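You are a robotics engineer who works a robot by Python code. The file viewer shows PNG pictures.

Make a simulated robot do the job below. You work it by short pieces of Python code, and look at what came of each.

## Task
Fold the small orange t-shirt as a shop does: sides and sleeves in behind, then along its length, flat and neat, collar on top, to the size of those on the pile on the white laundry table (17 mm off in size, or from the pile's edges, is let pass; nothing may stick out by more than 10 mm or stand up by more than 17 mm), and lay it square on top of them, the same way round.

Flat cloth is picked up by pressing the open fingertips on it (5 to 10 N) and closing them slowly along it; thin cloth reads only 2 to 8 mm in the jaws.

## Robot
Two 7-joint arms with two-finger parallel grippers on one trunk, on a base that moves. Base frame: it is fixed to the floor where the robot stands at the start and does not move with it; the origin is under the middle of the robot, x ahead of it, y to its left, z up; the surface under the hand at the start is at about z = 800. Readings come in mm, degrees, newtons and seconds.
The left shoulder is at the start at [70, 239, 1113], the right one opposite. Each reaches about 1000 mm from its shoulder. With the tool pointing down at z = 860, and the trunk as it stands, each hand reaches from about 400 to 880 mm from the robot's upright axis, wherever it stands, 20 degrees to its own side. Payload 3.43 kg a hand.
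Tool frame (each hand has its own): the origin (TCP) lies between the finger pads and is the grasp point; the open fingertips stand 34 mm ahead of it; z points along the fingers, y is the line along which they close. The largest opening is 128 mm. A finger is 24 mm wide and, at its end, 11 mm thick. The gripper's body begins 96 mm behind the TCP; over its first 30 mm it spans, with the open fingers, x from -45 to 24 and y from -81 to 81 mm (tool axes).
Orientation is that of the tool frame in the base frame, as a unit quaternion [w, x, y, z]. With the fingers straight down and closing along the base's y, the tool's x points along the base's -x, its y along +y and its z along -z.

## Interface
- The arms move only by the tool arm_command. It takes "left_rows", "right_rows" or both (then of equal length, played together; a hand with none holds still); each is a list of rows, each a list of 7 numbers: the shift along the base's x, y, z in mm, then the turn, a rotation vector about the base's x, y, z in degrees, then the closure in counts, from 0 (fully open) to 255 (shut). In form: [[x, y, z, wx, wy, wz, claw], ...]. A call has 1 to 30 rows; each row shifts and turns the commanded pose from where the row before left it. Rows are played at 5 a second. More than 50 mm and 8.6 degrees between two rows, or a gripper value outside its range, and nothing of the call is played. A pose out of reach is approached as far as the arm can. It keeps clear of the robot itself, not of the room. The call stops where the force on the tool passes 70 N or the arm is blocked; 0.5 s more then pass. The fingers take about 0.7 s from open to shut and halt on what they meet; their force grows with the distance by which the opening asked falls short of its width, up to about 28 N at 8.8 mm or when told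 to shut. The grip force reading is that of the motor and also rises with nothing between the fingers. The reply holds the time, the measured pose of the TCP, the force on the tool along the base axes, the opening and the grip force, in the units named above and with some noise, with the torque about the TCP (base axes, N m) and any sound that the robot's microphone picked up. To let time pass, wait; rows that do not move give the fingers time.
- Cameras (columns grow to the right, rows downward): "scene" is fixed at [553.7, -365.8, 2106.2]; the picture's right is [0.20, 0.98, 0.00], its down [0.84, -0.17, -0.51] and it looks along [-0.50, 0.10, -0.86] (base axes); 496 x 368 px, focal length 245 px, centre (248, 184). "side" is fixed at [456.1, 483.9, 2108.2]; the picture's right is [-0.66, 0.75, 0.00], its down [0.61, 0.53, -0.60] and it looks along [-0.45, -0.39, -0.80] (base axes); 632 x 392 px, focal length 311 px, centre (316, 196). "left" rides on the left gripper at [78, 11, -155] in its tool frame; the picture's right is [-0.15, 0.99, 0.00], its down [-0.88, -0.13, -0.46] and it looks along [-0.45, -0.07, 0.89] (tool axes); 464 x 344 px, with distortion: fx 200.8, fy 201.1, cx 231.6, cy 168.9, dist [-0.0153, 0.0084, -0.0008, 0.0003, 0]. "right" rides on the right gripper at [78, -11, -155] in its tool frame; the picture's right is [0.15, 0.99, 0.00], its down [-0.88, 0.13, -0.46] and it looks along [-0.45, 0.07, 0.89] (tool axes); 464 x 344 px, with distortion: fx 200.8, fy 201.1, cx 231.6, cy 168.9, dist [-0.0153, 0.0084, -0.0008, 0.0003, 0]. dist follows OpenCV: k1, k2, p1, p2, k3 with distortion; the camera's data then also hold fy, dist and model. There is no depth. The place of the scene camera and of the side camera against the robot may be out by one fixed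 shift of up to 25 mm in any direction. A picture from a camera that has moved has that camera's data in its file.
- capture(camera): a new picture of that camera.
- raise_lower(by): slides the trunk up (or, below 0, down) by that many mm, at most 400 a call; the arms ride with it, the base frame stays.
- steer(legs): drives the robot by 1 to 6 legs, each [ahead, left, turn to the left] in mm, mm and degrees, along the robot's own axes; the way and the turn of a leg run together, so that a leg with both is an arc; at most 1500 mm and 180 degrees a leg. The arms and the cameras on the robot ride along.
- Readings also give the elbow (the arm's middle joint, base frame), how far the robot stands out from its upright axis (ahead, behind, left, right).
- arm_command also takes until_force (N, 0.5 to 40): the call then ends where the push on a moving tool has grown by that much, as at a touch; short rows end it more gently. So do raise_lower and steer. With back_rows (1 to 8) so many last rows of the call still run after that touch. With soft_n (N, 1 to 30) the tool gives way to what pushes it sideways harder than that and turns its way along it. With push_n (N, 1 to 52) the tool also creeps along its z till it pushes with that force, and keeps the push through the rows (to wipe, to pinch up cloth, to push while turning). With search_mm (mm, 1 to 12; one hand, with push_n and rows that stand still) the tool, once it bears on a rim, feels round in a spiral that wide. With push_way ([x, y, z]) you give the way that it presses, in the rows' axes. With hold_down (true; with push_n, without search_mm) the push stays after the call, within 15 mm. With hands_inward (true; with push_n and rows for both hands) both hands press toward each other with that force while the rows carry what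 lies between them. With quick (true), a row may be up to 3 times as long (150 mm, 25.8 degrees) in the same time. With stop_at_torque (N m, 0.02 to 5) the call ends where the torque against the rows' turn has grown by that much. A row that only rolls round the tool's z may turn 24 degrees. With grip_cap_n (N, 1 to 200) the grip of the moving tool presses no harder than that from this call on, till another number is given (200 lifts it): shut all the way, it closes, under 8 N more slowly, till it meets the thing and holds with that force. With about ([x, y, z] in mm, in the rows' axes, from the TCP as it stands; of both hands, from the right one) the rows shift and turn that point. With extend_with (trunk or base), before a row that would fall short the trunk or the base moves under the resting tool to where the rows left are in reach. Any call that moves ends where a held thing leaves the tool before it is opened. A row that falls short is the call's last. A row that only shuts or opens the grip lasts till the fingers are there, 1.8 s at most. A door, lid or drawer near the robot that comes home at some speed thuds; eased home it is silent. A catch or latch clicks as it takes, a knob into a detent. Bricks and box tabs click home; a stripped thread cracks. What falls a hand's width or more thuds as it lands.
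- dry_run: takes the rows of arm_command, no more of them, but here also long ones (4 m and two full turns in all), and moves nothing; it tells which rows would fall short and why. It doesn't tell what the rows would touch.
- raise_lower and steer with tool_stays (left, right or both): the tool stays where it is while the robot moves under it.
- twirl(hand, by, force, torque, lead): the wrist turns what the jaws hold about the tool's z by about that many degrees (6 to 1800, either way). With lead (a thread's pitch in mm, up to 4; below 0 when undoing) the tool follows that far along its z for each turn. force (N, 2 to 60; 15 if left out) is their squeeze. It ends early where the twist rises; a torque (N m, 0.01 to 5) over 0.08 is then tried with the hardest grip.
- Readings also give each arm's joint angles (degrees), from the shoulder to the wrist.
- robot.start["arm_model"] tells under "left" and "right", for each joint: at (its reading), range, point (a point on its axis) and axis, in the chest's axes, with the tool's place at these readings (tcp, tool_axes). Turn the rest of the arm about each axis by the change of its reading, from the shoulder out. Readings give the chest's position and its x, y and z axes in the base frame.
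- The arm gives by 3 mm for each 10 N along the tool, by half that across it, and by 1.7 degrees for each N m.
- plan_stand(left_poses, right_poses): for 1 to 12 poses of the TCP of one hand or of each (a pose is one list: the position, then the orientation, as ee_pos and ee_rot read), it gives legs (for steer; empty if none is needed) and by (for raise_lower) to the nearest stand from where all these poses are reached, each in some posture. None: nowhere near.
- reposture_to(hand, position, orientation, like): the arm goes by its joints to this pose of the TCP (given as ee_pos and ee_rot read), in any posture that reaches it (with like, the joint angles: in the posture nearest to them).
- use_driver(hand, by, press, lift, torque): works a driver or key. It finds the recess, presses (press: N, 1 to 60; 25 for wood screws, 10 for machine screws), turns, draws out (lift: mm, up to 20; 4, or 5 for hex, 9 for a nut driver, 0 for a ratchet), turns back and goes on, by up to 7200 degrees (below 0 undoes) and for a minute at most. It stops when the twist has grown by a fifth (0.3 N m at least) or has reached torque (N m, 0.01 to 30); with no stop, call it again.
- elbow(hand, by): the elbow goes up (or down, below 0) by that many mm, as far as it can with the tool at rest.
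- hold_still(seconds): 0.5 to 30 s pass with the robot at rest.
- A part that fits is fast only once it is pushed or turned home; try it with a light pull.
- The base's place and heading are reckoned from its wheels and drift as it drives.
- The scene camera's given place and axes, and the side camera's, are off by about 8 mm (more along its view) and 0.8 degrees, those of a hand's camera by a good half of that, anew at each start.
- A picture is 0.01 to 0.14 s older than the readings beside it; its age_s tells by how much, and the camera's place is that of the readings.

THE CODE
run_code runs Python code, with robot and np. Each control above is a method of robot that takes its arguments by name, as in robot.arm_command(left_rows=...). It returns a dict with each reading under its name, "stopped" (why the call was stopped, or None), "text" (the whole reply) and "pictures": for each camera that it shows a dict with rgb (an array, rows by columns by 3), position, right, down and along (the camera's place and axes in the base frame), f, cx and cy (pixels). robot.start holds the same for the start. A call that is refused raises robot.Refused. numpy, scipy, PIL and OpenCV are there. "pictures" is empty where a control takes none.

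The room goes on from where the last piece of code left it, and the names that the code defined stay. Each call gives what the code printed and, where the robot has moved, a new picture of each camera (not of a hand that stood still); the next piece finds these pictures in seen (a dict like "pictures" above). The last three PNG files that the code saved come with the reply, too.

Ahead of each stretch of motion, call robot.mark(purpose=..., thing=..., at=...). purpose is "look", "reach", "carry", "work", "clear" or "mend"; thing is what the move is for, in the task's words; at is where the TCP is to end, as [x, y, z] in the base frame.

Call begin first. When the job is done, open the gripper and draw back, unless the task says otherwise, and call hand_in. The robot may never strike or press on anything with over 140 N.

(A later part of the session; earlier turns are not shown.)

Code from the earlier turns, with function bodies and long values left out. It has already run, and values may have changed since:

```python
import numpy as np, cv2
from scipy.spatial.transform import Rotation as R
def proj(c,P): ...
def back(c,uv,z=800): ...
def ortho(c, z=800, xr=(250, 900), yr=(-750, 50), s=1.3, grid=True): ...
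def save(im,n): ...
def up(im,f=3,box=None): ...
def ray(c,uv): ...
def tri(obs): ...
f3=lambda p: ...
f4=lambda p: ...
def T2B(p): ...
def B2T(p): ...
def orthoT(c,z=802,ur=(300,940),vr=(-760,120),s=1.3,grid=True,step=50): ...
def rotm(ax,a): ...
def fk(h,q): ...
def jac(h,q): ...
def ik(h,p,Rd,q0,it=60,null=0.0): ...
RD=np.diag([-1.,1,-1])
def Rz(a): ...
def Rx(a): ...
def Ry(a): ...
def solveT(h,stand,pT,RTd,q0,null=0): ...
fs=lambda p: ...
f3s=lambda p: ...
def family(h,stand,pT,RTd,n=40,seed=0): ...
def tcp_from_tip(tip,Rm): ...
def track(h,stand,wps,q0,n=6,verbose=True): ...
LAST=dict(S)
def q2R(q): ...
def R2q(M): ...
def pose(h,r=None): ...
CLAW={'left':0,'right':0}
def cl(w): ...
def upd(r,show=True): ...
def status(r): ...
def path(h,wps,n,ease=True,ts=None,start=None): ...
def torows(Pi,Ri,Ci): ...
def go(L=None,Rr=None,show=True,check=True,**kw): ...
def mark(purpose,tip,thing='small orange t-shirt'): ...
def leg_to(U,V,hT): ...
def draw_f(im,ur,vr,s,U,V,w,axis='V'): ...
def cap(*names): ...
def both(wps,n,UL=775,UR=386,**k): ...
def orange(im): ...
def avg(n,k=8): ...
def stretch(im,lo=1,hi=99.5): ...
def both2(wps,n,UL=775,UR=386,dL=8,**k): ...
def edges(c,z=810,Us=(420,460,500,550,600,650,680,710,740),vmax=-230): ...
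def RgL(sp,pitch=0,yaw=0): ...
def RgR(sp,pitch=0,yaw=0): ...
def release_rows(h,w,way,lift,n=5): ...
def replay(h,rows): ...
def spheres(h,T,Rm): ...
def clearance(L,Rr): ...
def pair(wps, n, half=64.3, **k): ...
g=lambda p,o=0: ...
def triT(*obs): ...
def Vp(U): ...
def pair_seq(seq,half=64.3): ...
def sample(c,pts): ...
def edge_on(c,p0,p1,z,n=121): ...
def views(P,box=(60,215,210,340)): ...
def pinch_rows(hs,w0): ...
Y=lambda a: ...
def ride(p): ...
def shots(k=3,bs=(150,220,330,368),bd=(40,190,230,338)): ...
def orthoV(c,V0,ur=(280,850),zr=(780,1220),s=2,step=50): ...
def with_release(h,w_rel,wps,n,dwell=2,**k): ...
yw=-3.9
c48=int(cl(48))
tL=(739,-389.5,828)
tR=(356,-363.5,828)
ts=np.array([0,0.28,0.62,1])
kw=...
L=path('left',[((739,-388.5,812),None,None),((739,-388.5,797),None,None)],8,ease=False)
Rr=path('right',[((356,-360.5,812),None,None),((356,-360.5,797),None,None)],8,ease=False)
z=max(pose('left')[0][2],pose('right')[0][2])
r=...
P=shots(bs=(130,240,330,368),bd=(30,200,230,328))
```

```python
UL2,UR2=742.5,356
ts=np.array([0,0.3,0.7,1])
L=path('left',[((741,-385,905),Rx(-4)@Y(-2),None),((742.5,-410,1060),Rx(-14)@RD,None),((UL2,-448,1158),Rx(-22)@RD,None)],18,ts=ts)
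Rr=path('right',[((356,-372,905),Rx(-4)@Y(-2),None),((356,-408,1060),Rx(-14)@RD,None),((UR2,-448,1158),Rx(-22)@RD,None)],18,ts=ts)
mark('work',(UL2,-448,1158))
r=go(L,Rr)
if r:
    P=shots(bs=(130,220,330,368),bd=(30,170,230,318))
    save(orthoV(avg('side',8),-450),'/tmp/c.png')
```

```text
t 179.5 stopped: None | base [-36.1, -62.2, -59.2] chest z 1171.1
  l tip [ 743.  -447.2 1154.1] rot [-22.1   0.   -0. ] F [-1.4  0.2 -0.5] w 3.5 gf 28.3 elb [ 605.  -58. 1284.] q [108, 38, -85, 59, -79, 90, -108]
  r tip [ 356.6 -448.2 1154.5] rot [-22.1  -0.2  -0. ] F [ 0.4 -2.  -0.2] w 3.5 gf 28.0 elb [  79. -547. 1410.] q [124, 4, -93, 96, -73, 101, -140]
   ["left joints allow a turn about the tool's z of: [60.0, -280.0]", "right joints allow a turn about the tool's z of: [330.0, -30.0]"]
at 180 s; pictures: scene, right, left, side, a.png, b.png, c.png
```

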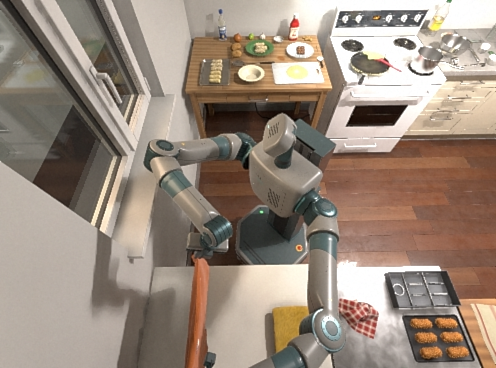

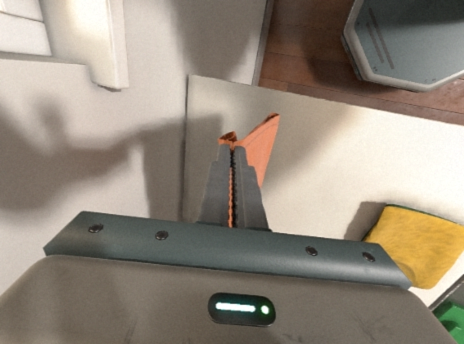

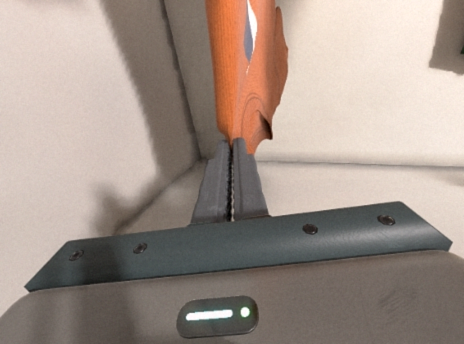

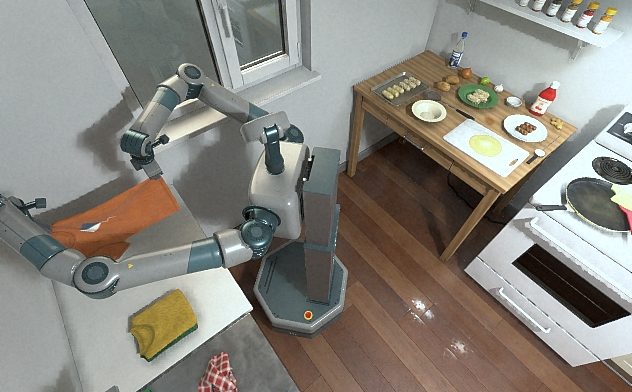

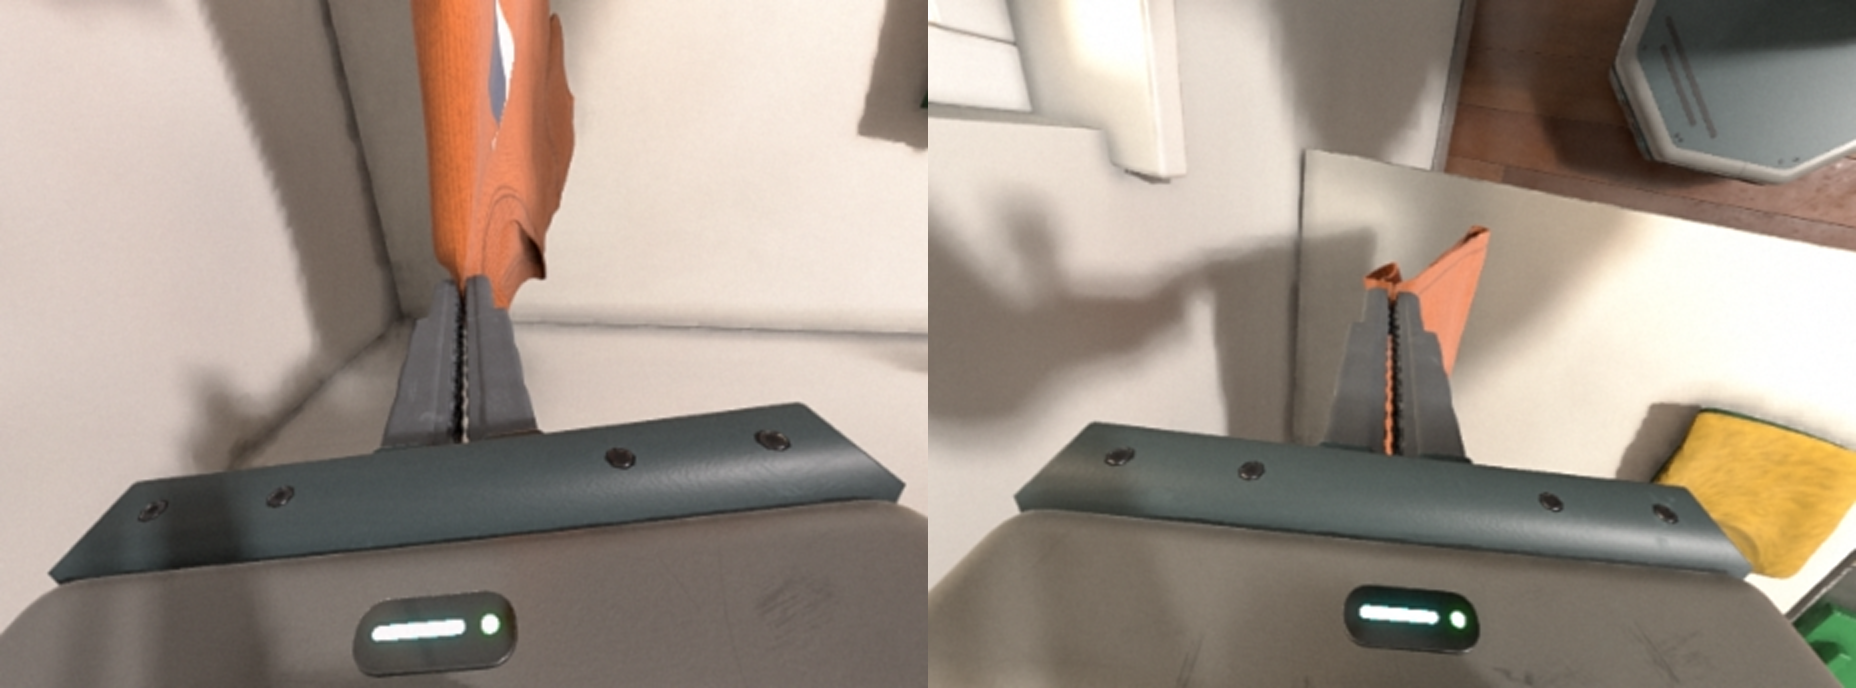

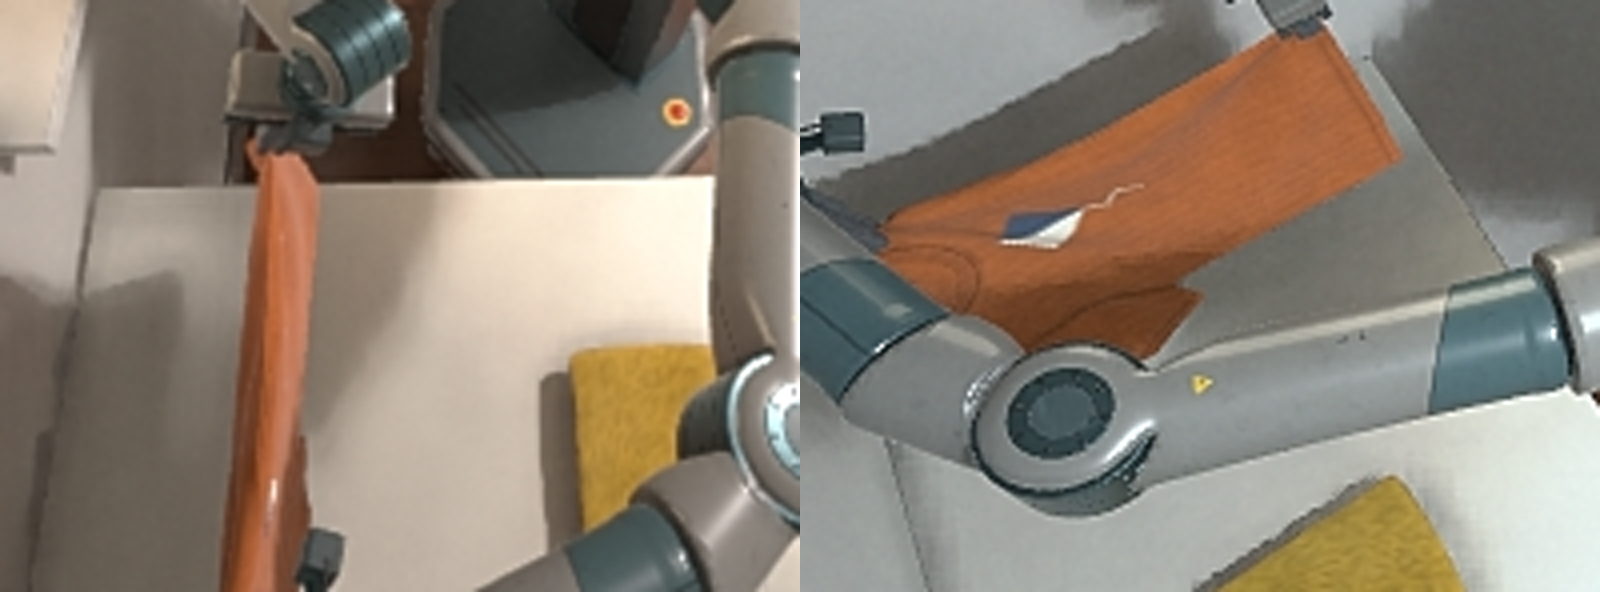

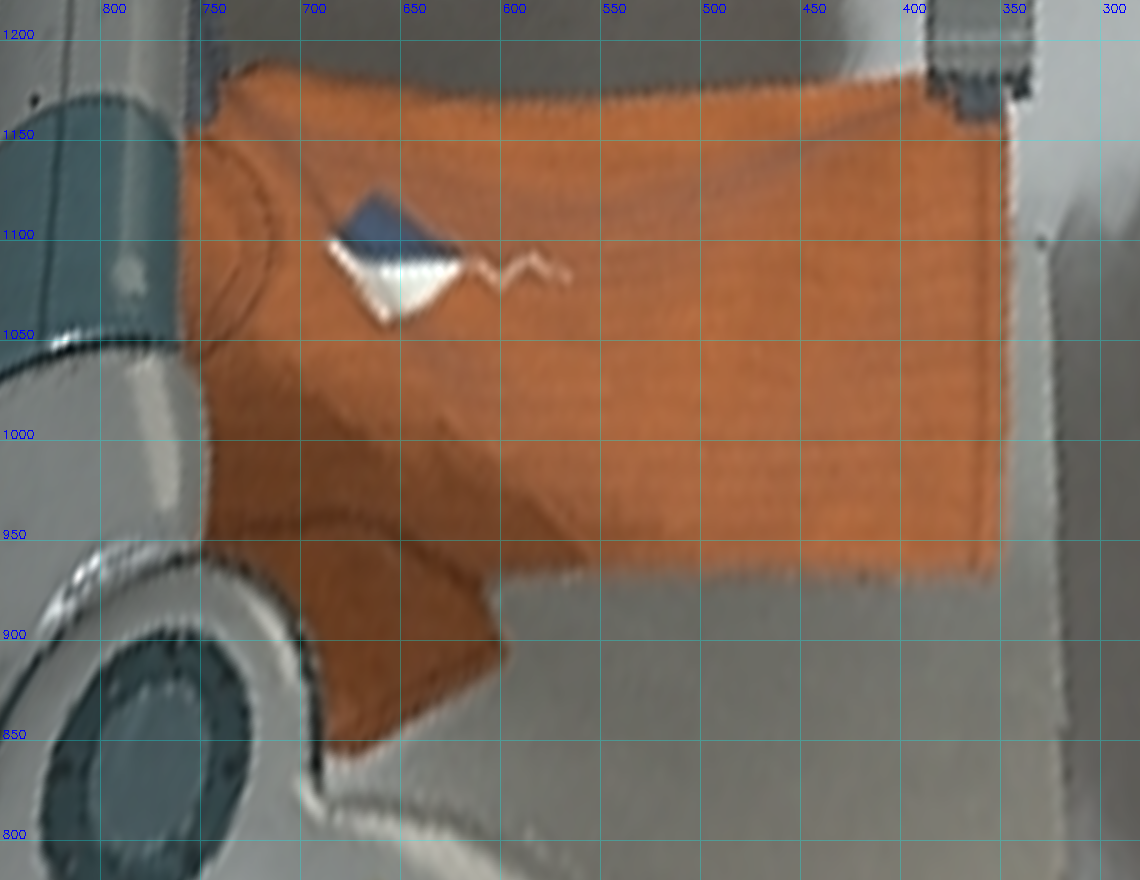

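```python
UL2,UR2=745,355.3
wps=[(-418,1128,-20),(-325,1055,-12),(-220,975,-2)]
ts=np.array([0,0.16,0.56,1])
L=path('left',[((UL2,V,z),Rx(a)@RD,None) for V,z,a in wps],16,ts=ts)
Rr=path('right',[((UR2,V,z),Rx(a)@RD,None) for V,z,a in wps],16,ts=ts)
mark('work',(UL2,-220,975))
r=go(L,Rr)
if r:
    P={n:avg(n,8) for n in ('left','right','scene','side')}
    kw=dict(z=804,ur=(310,820),vr=(-520,-100),s=1.45,step=25)
    save(np.hstack([orthoT(P[n],**kw) for n in ('left','right','scene')]),'/tmp/a.png')
    save(np.hstack([up(P['left']['rgb'],2),up(P['right']['rgb'],2)]),'/tmp/b.png')
```

```text
t 184.0 stopped: None | base [-36.1, -62.2, -59.2] chest z 1170.3
  l tip [ 744.5 -220.5  974.7] rot [-1.7 -0.   0. ] F [-0.5 -0.1 -0.1] w 3.5 gf 28.1 elb [ 623.  105. 1210.] q [100, 62, -93, 89, -85, 94, -104]
  r tip [ 354.7 -219.8  975.7] rot [-1.9  0.2 -0.1] F [-0.2 -1.2 -0.5] w 3.5 gf 28.3 elb [ 186. -499. 1304.] q [109, -11, -93, 106, -74, 81, -114]
   ["left joints allow a turn about the tool's z of: [60.0, -270.0]", "right joints allow a turn about the tool's z of: [190.0, -60.0]"]
at 184 s; pictures: scene, right, left, side, a.png, b.png
```

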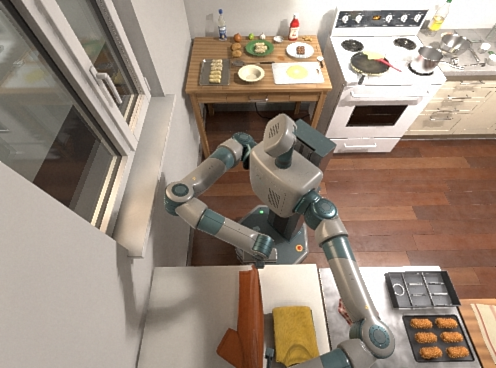

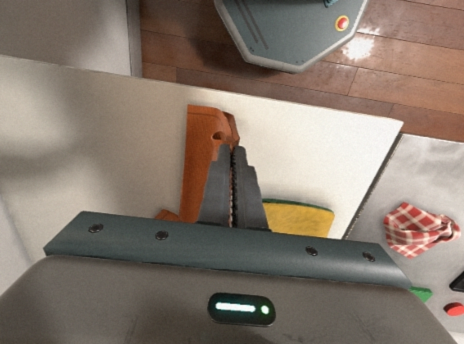

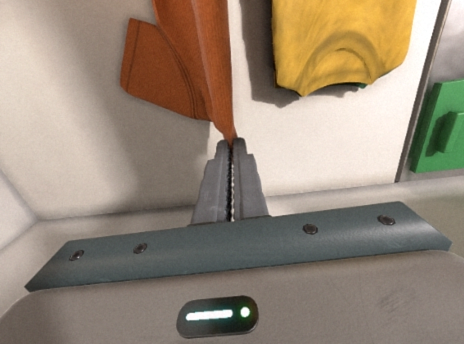

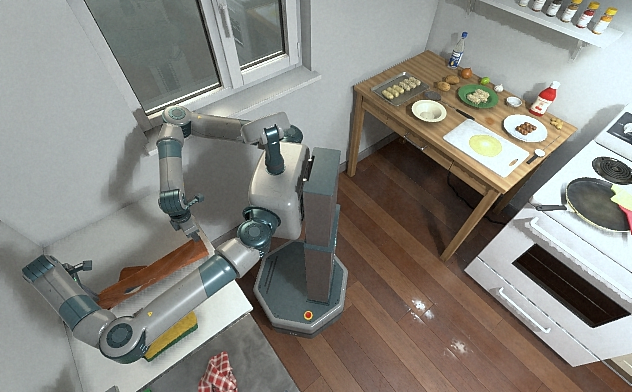

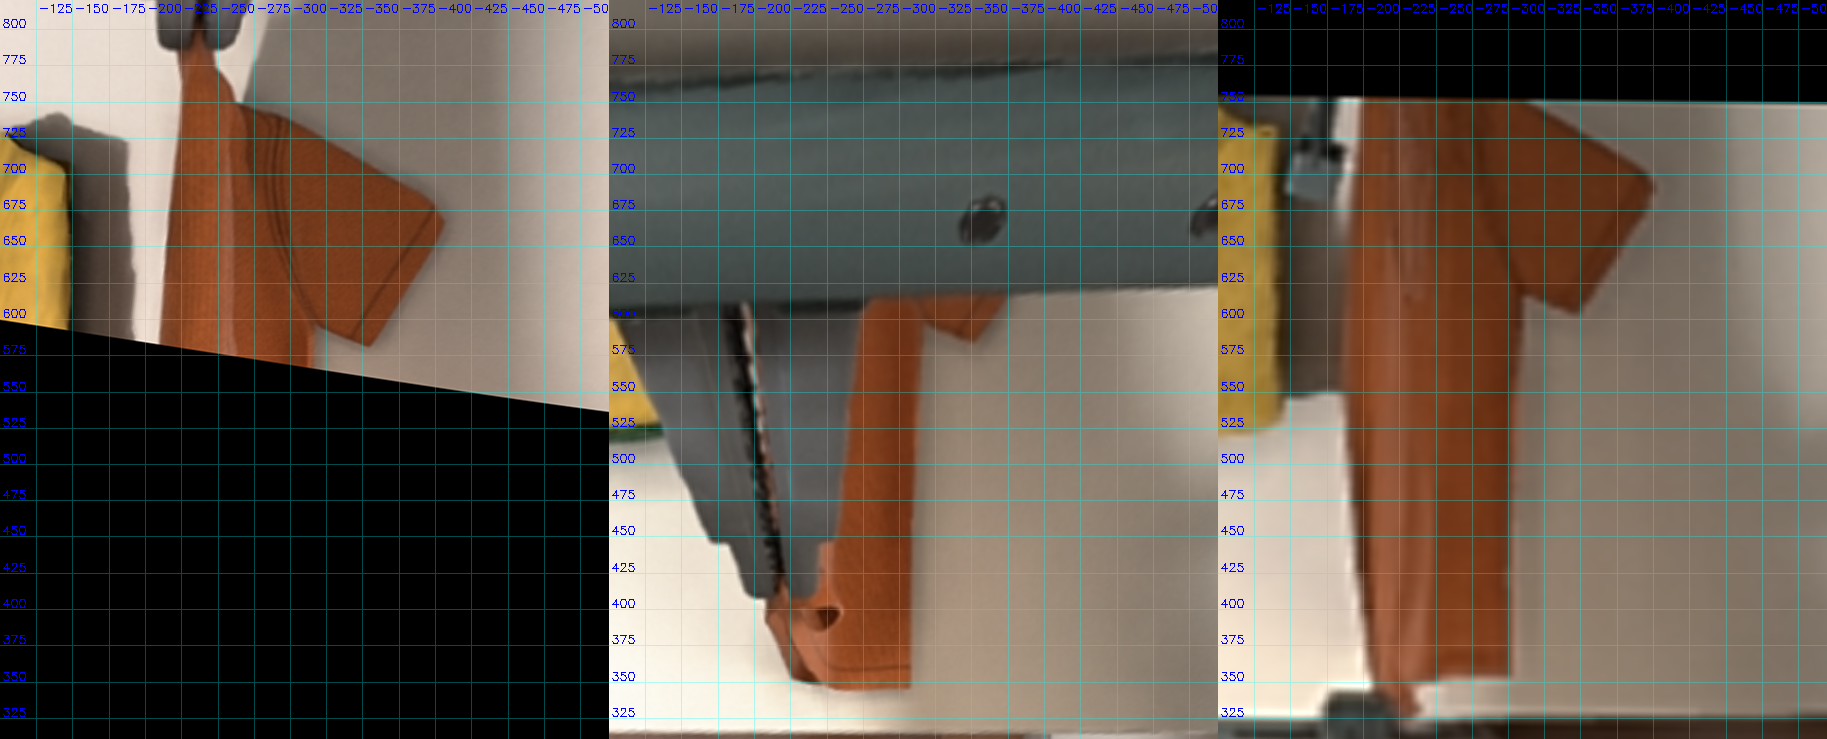

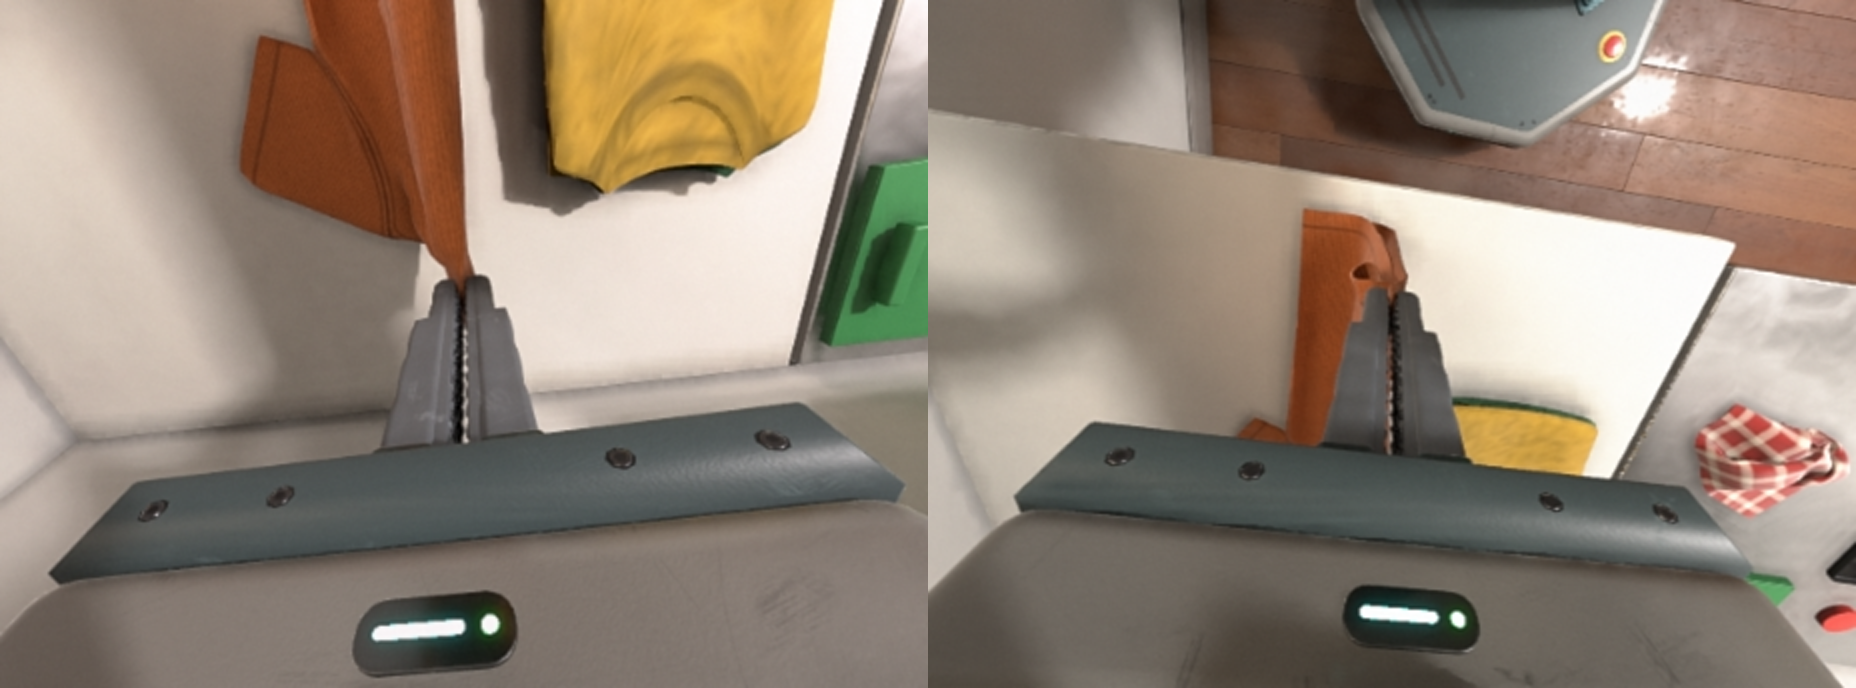

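```python
UL2,UR2=745.5,354.5
def zl(Ve,tilts,U,yawend):
    Hs=[150,100,50,14]; Js=[95,98,101,101]
    return [((U,Ve-(J-H),802+H),Rx(a)@Y(yawend*(i+1)/4),None) for i,(H,J,a) in enumerate(zip(Hs,Js,tilts))]
ts=np.array([0,0.2,0.5,0.79,1])
L=path('left',zl(-319,[2,7,11,12],UL2,-1.6),18,ts=ts)
Rr=path('right',zl(-308,[1,4,6,6],UR2,-1.6),18,ts=ts)
mark('work',(UL2,-406,816))
r=go(L,Rr)
if r:
    P={n:avg(n,8) for n in ('left','right','scene','side')}
    kw=dict(z=808,ur=(310,820),vr=(-520,-100),s=1.45,step=25)
    save(np.hstack([orthoT(P[n],**kw) for n in ('left','right','scene')]),'/tmp/a.png')
    save(np.hstack([up(P['left']['rgb'],2),up(P['right']['rgb'],2)]),'/tmp/b.png')
```

```text
t 188.4 stopped: None | base [-36.1, -62.2, -59.2] chest z 1169.7
  l tip [ 746.1 -406.2  815.9] rot [12.   0.1 -1.9] F [-0.3  0.5 -0.2] w 3.5 gf 28.3 elb [ 578. -168. 1139.] q [86, 24, -100, 42, -89, 91, -115]
  r tip [ 354.7 -395.7  815.6] rot [ 5.8 -0.3 -1.4] F [-0.3 -0.1  0. ] w 3.5 gf 28.6 elb [  96. -625. 1179.] q [92, 9, -106, 103, -88, 70, -135]
   ["left joints allow a turn about the tool's z of: [50.0, -290.0]", "right joints allow a turn about the tool's z of: [310.0, -30.0]"]
at 189 s; pictures: scene, right, left, side, a.png, b.png
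```

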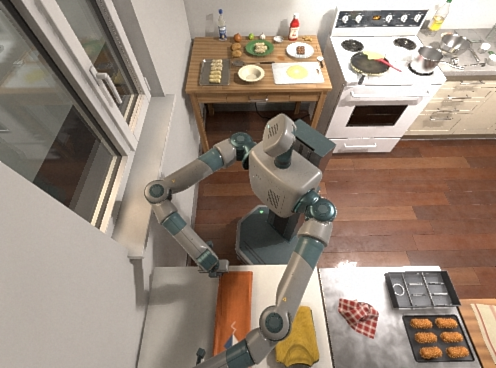

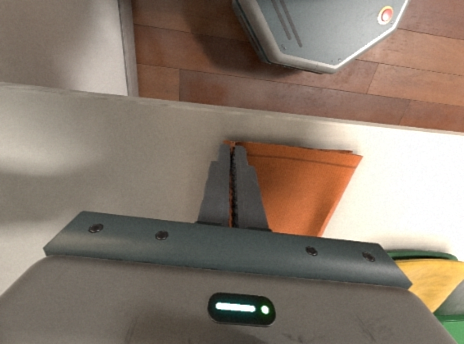

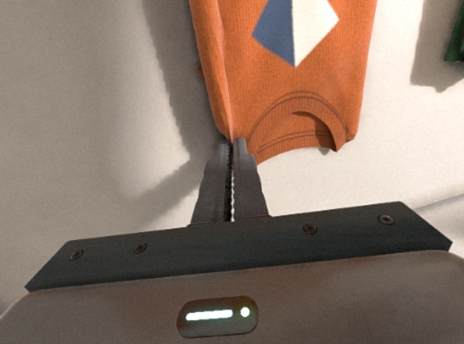

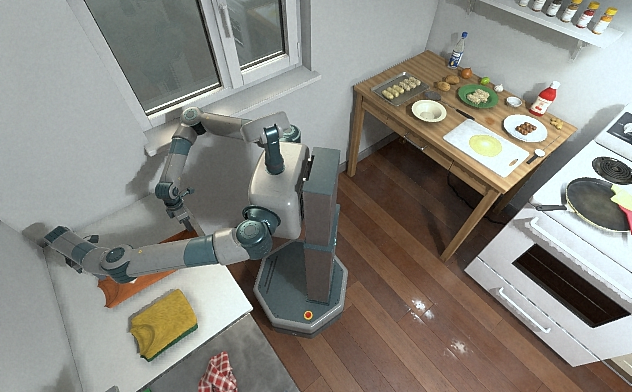

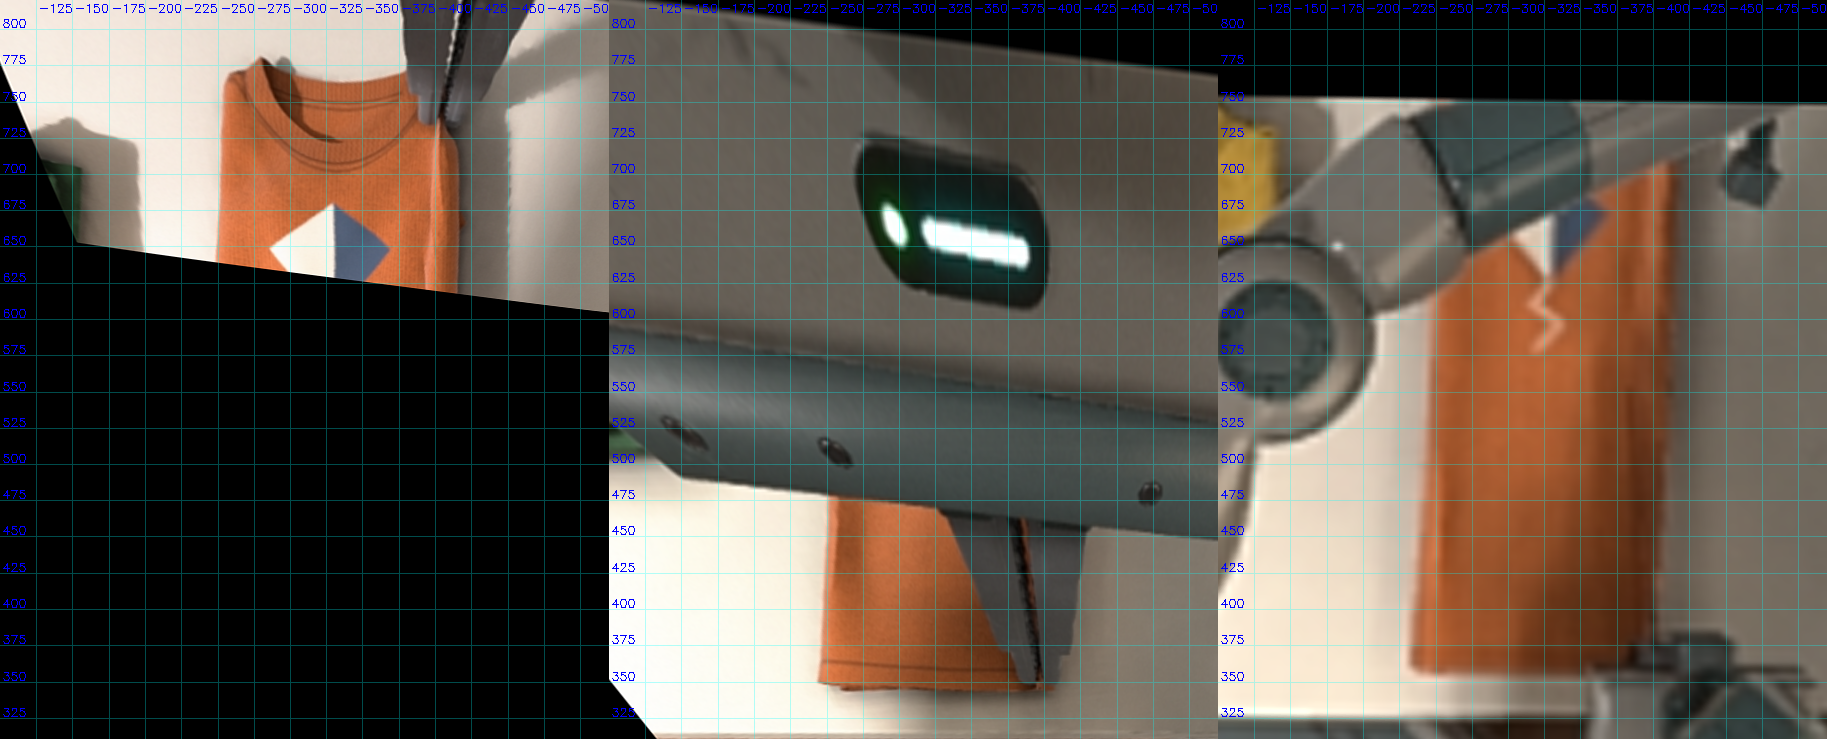

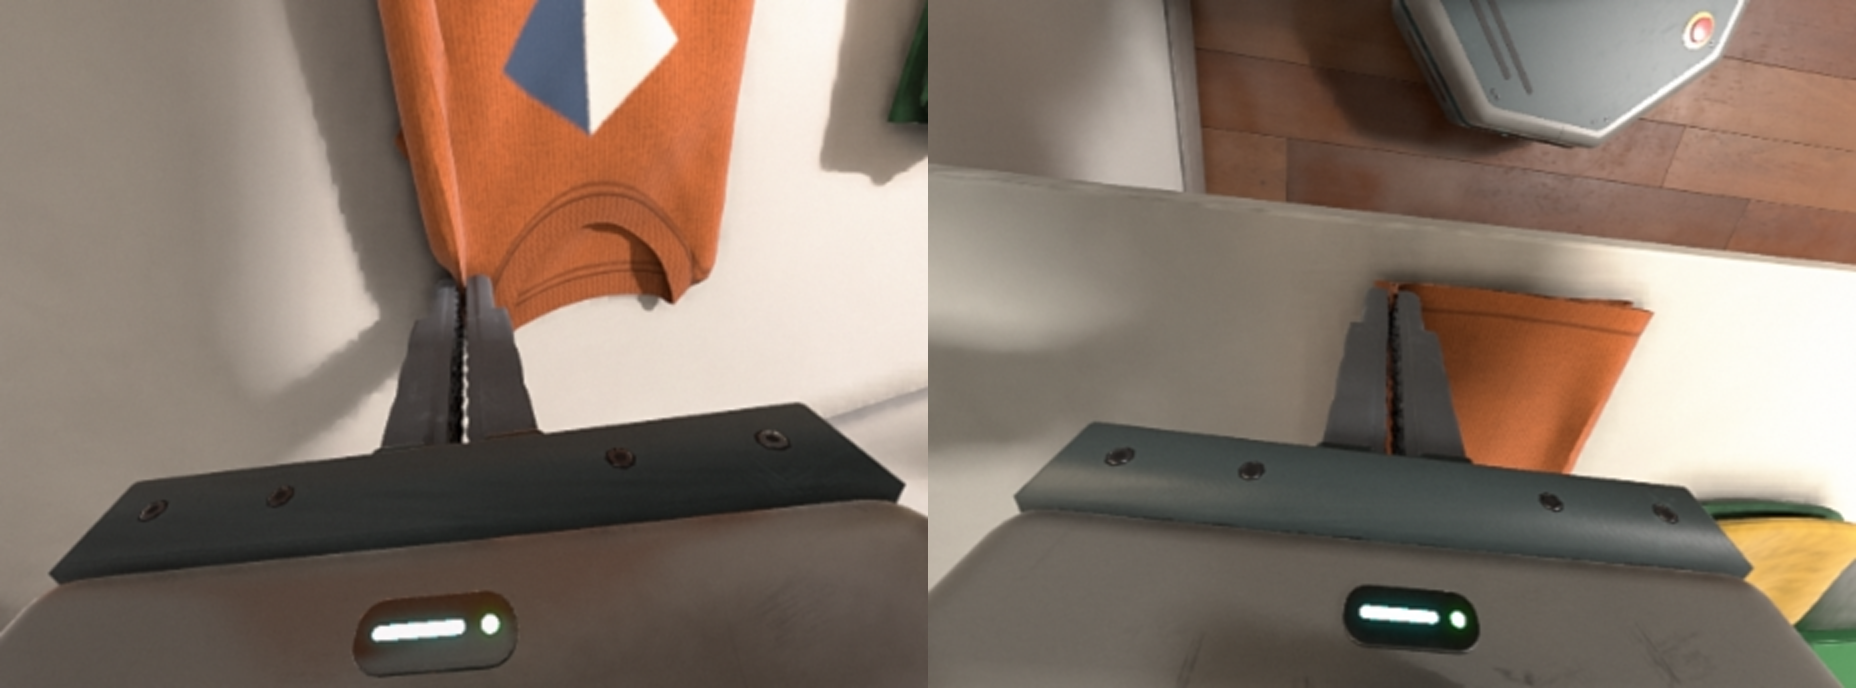

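```python
SP,HD=22,31
def gp(U,V,z,pt,yw,sp=SP,hd=HD):
    d=Rz(yw)@np.array([0,hd,0]); c=np.array([U,V,z],float)
    return (c+d,RgL(sp,pt,yw)),(c-d,RgR(sp,pt,yw))
keys=[('hover',545,-331,880,0,-1.3),('pinch',545,-331,803,0,-1.3),('lift',600,-320,1066,10,0),('carry',740,-120,1085,30,2),('dip',780,Vp(780),1000,38,2.3),('d1',690,Vp(690),968,42,2.3),('d2',610,Vp(610),906,44,2.3),('end',531,Vp(531),853,46,2.3),('wd',495,Vp(495),875,44,2.3),('wd2',470,Vp(470),930,25,2.3)]
Snow=(-24,-67.8,-48.7,1170)
qL=track('left',Snow,[('now',*pose('left')),('hover',*gp(*keys[0][1:])[0])],LAST['left_joint angles'])
qR=track('right',Snow,[('now',*pose('right')),('hover',*gp(*keys[0][1:])[1])],LAST['right_joint angles'])
for S in [(-88,-68,-14,1173),(-108,-75,-10,1173)]:
    print(S)
    track('left',S,[(k[0],*gp(*k[1:])[0]) for k in keys],qL)
    track('right',S,[(k[0],*gp(*k[1:])[1]) for k in keys],qR)
```

```text
l now      [  85.   22.  -98.   37.  -90.   91. -118.] err 0 0.0 elbow [ 567. -180. 1132.] wrist [ 746. -462. 1080.]
l hover    [  72.   64.  -75.  124. -103.   73.   17.] err 0 0.0 elbow [ 617.  132. 1112.] wrist [ 548. -199. 1130.]
r now      [  88.   10. -101.  101.  -90.   75. -137.] err 0 0.0 elbow [  89. -624. 1150.] wrist [ 353. -423. 1084.]
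r hover    [ 86. -13. -91.  48. -71.  83. -79.] err 0 0.0 elbow [ 206. -500. 1146.] wrist [ 542. -463. 1130.]
(-88, -68, -14, 1173)
l hover    [ 86.  15. -91.  82. -89.  66. -11.] err 0 0.0 elbow [ 463.  128. 1146.] wrist [ 548. -199. 1130.]
l pinch    [ 79.  15. -92.  80. -95.  63. -13.] err 0 0.0 elbow [ 456.  124. 1093.] wrist [ 548. -199. 1053.]
l lift     [103.  15. -90.  78. -83.  73. -14.] err 0 0.0 elbow [ 453.  131. 1269.] wrist [ 557. -188. 1313.]
l carry    [  99.   37.  -85.   86. -100.   68.  -28.] err 0 0.0 elbow [ 436.  290. 1235.] wrist [ 610.    8. 1302.]
l dip      [  87.   44.  -81.   89. -115.   59.  -31.] err 0 0.0 elbow [ 422.  335. 1159.] wrist [ 621.   64. 1197.]
l d1       [  77.   49.  -75.  111. -131.   66.  -16.] err 0 0.0 elbow [ 397.  374. 1113.] wrist [ 517.   60. 1154.]
l d2       [  61.   50.  -69.  125. -146.   73.   -9.] err 0 0.0 elbow [ 369.  386. 1041.] wrist [ 431.   57. 1086.]
l end      [  43.   47.  -62.  136. -162.   81.   -8.] err 0 0.0 elbow [324. 383. 956.] wrist [ 346.   53. 1027.]
l wd       [  51.   49.  -69.  142. -158.   86.   -0.] err 0 0.0 elbow [347. 383. 990.] wrist [ 316.   52. 1055.]
l wd2      [  79.   52.  -80.  139. -122.   79.    9.] err 0 0.0 elbow [ 389.  389. 1124.] wrist [ 359.   54. 1157.]
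r hover    [ 85.  33. -88.  77. -75.  77. -61.] err 0 0.0 elbow [ 235. -603. 1142.] wrist [ 542. -463. 1130.]
r pinch    [ 78.  32. -87.  74. -79.  73. -64.] err 0 0.0 elbow [ 234. -595. 1096.] wrist [ 542. -463. 1053.]
r lift     [100.  29. -86.  70. -70.  82. -64.] err 0 0.0 elbow [ 250. -578. 1245.] wrist [ 557. -452. 1313.]
r carry    [ 98.   5. -85.  53. -83.  64. -64.] err 0 0.0 elbow [ 330. -420. 1242.] wrist [ 620. -256. 1302.]
r dip      [ 91.  -1. -87.  50. -93.  50. -62.] err 0 0.0 elbow [ 344. -377. 1182.] wrist [ 631. -200. 1197.]
r d1       [  86.   12.  -87.   83. -116.   50.  -35.] err 0 0.0 elbow [ 319. -469. 1148.] wrist [ 528. -204. 1154.]
r d2       [  74.   17.  -82.  101. -136.   57.  -26.] err 0 0.0 elbow [ 286. -507. 1061.] wrist [ 442. -207. 1086.]
r end      [  58.   21.  -76.  115. -150.   66.  -25.] err 0 0.0 elbow [ 233. -520.  966.] wrist [ 356. -211. 1027.]
r wd       [  63.   23.  -79.  122. -148.   70.  -18.] err 0 0.0 elbow [ 241. -533.  994.] wrist [ 327. -212. 1055.]
r wd2      [  86.   22.  -88.  117. -113.   65.  -12.] err 0 0.0 elbow [ 285. -537. 1148.] wrist [ 370. -210. 1157.]
(-108, -75, -10, 1173)
l hover    [ 86.  10. -91.  74. -86.  67. -18.] err 0 0.0 elbow [ 426.  116. 1147.] wrist [ 548. -199. 1130.]
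l pinch    [ 79.   9. -92.  71. -91.  63. -20.] err 0 0.0 elbow [ 420.  111. 1095.] wrist [ 548. -199. 1053.]
l lift     [102.   9. -90.  70. -81.  73. -21.] err 0 0.0 elbow [ 417.  117. 1267.] wrist [ 557. -188. 1313.]
l carry    [ 99.  30. -86.  77. -97.  66. -34.] err 0 0.0 elbow [ 407.  270. 1239.] wrist [ 610.    8. 1302.]
l dip      [  88.   37.  -83.   81. -111.   56.  -37.] err 0 0.0 elbow [ 396.  315. 1166.] wrist [ 621.   64. 1197.]
l d1       [  79.   44.  -78.  104. -129.   62.  -20.] err 0 0.0 elbow [ 370.  362. 1119.] wrist [ 517.   60. 1154.]
l d2       [  65.   46.  -71.  119. -144.   69.  -13.] err 0 0.0 elbow [ 340.  380. 1045.] wrist [ 431.   57. 1086.]
l end      [  47.   44.  -64.  130. -159.   77.  -11.] err 0 0.0 elbow [294. 381. 961.] wrist [ 346.   53. 1027.]
l wd       [  54.   46.  -70.  137. -156.   82.   -4.] err 0 0.0 elbow [312. 385. 994.] wrist [ 316.   52. 1055.]
l wd2      [  80.   48.  -81.  133. -120.   76.    4.] err 0 0.0 elbow [ 353.  391. 1126.] wrist [ 359.   54. 1157.]
r hover    [ 84.  36. -87.  76. -75.  77. -61.] err 0 0.0 elbow [ 235. -605. 1141.] wrist [ 542. -463. 1130.]
r pinch    [ 77.  35. -86.  74. -79.  73. -64.] err 0 0.0 elbow [ 234. -597. 1095.] wrist [ 542. -463. 1053.]
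r lift     [100.  32. -86.  69. -70.  83. -63.] err 0 0.0 elbow [ 251. -580. 1243.] wrist [ 557. -452. 1313.]
r carry    [ 98.   8. -84.  52. -83.  64. -64.] err 0 0.0 elbow [ 329. -418. 1240.] wrist [ 620. -256. 1302.]
r dip      [ 90.   2. -86.  48. -93.  50. -63.] err 0 0.0 elbow [ 342. -374. 1181.] wrist [ 631. -200. 1197.]
r d1       [  86.   15.  -87.   82. -117.   50.  -36.] err 0 0.0 elbow [ 318. -469. 1147.] wrist [ 528. -204. 1154.]
r d2       [  73.   20.  -81.  100. -136.   57.  -25.] err 0 0.0 elbow [ 286. -507. 1063.] wrist [ 442. -207. 1086.]
r end      [  58.   24.  -75.  114. -151.   65.  -24.] err 0 0.0 elbow [ 235. -521.  969.] wrist [ 356. -211. 1027.]
r wd       [  63.   25.  -78.  121. -148.   70.  -18.] err 0 0.0 elbow [ 243. -535.  997.] wrist [ 327. -212. 1055.]
r wd2      [  86.   25.  -88.  116. -113.   66.  -12.] err 0 0.0 elbow [ 285. -538. 1146.] wrist [ 370. -210. 1157.]
at 189 s; pictures: none, as the robot has not moved
```

```python
c63=int(cl(63))
(pL,RL),(pR,RR)=gp(545,-331,878,0,-1.3)
def mid(Ra,Rb,f): return R.from_rotvec(R.from_matrix(Rb@Ra.T).as_rotvec()*f).as_matrix()@Ra
L0=pose('left'); R0=pose('right')
ts=np.array([0,0.2,0.58,1])
L=with_release('left',18,[((746,-418,850),mid(L0[1],RL,0.03),int(cl(22))),((655,-345,895),mid(L0[1],RL,0.55),int(cl(45))),(pL,RL,c63)],21,ts=ts)
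Rr=with_release('right',18,[((355,-407,850),mid(R0[1],RR,0.03),int(cl(22))),((435,-405,895),mid(R0[1],RR,0.55),int(cl(45))),(pR,RR,c63)],21,ts=ts)
cc=clearance(L,Rr); print(cc,np.linalg.norm(np.array(L)[:,3:6],axis=1).max(),np.linalg.norm(np.array(Rr)[:,3:6],axis=1).max())
print(robot.dry_run(left_rows=L,right_rows=Rr)['text'][:600])
```

```text
[231, 231, 231, 231, 231, 231, 231, 231, 221, 202, 175, 145, 111, 88, 73, 65, 63, 67, 50, 34, 23, 18, 17] 10.731817565835462 10.25183054733717
every row is in reach
at 191 s; pictures: scene, side
```

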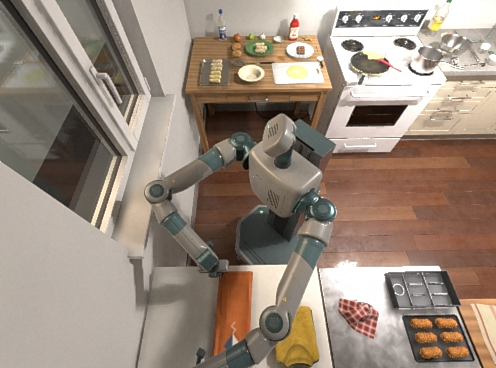

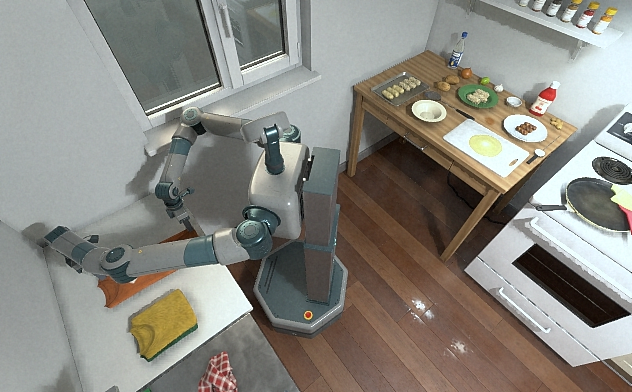

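```python
(pL,RL),(pR,RR)=gp(545,-331,895,0,-1.3,hd=46)
L=with_release('left',18,[((746,-418,850),mid(L0[1],RL,0.05),int(cl(22))),((655,-345,898),mid(L0[1],RL,0.53),int(cl(45))),(pL,RL,c63)],26,ts=ts)
Rr=with_release('right',18,[((355,-407,850),mid(R0[1],RR,0.05),int(cl(22))),((435,-405,898),mid(R0[1],RR,0.53),int(cl(45))),(pR,RR,c63)],26,ts=ts)
cc=clearance(L,Rr); mx=max(np.linalg.norm(np.array(X)[:,3:6],axis=1).max() for X in (L,Rr)); print(min(cc),mx)
if min(cc)>20 and mx<8.6:
    mark('reach',pL)
    r=go(L,Rr)
    if r and not r['stopped']:
        P={n:avg(n,6) for n in ('left','right','scene','side')}
        kw=dict(z=810,ur=(310,820),vr=(-520,-100),s=1.45,step=25)
        save(np.hstack([orthoT(P[n],**kw) for n in ('left','right','scene')]),'/tmp/a.png')
        save(np.hstack([up(P['left']['rgb'],2),up(P['right']['rgb'],2)]),'/tmp/b.png')
```

```text
45 7.698650302677996
t 198.1 stopped: None | base [-36.1, -62.2, -59.2] chest z 1173.3
  l tip [ 545.2 -285.   895.5] rot [-17.1  17.4  87.7] F [-0.4  0.2  0.2] w 61.0 gf 0.0 elb [ 616.  148. 1162.] q [87, 68, -90, 127, -100, 67, 19]
  r tip [ 544.6 -377.1  894.8] rot [ 17.6  17.  -90.2] F [-2.3 -0.  -1. ] w 63.5 gf 0.0 elb [ 202. -513. 1183.] q [92, -11, -100, 50, -60, 79, -80]
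   ["left joints allow a turn about the tool's z of: [190.0, -150.0]", "right joints allow a turn about the tool's z of: [270.0, -90.0]"]
at 198 s; pictures: scene, right, left, side, a.png, b.png
```

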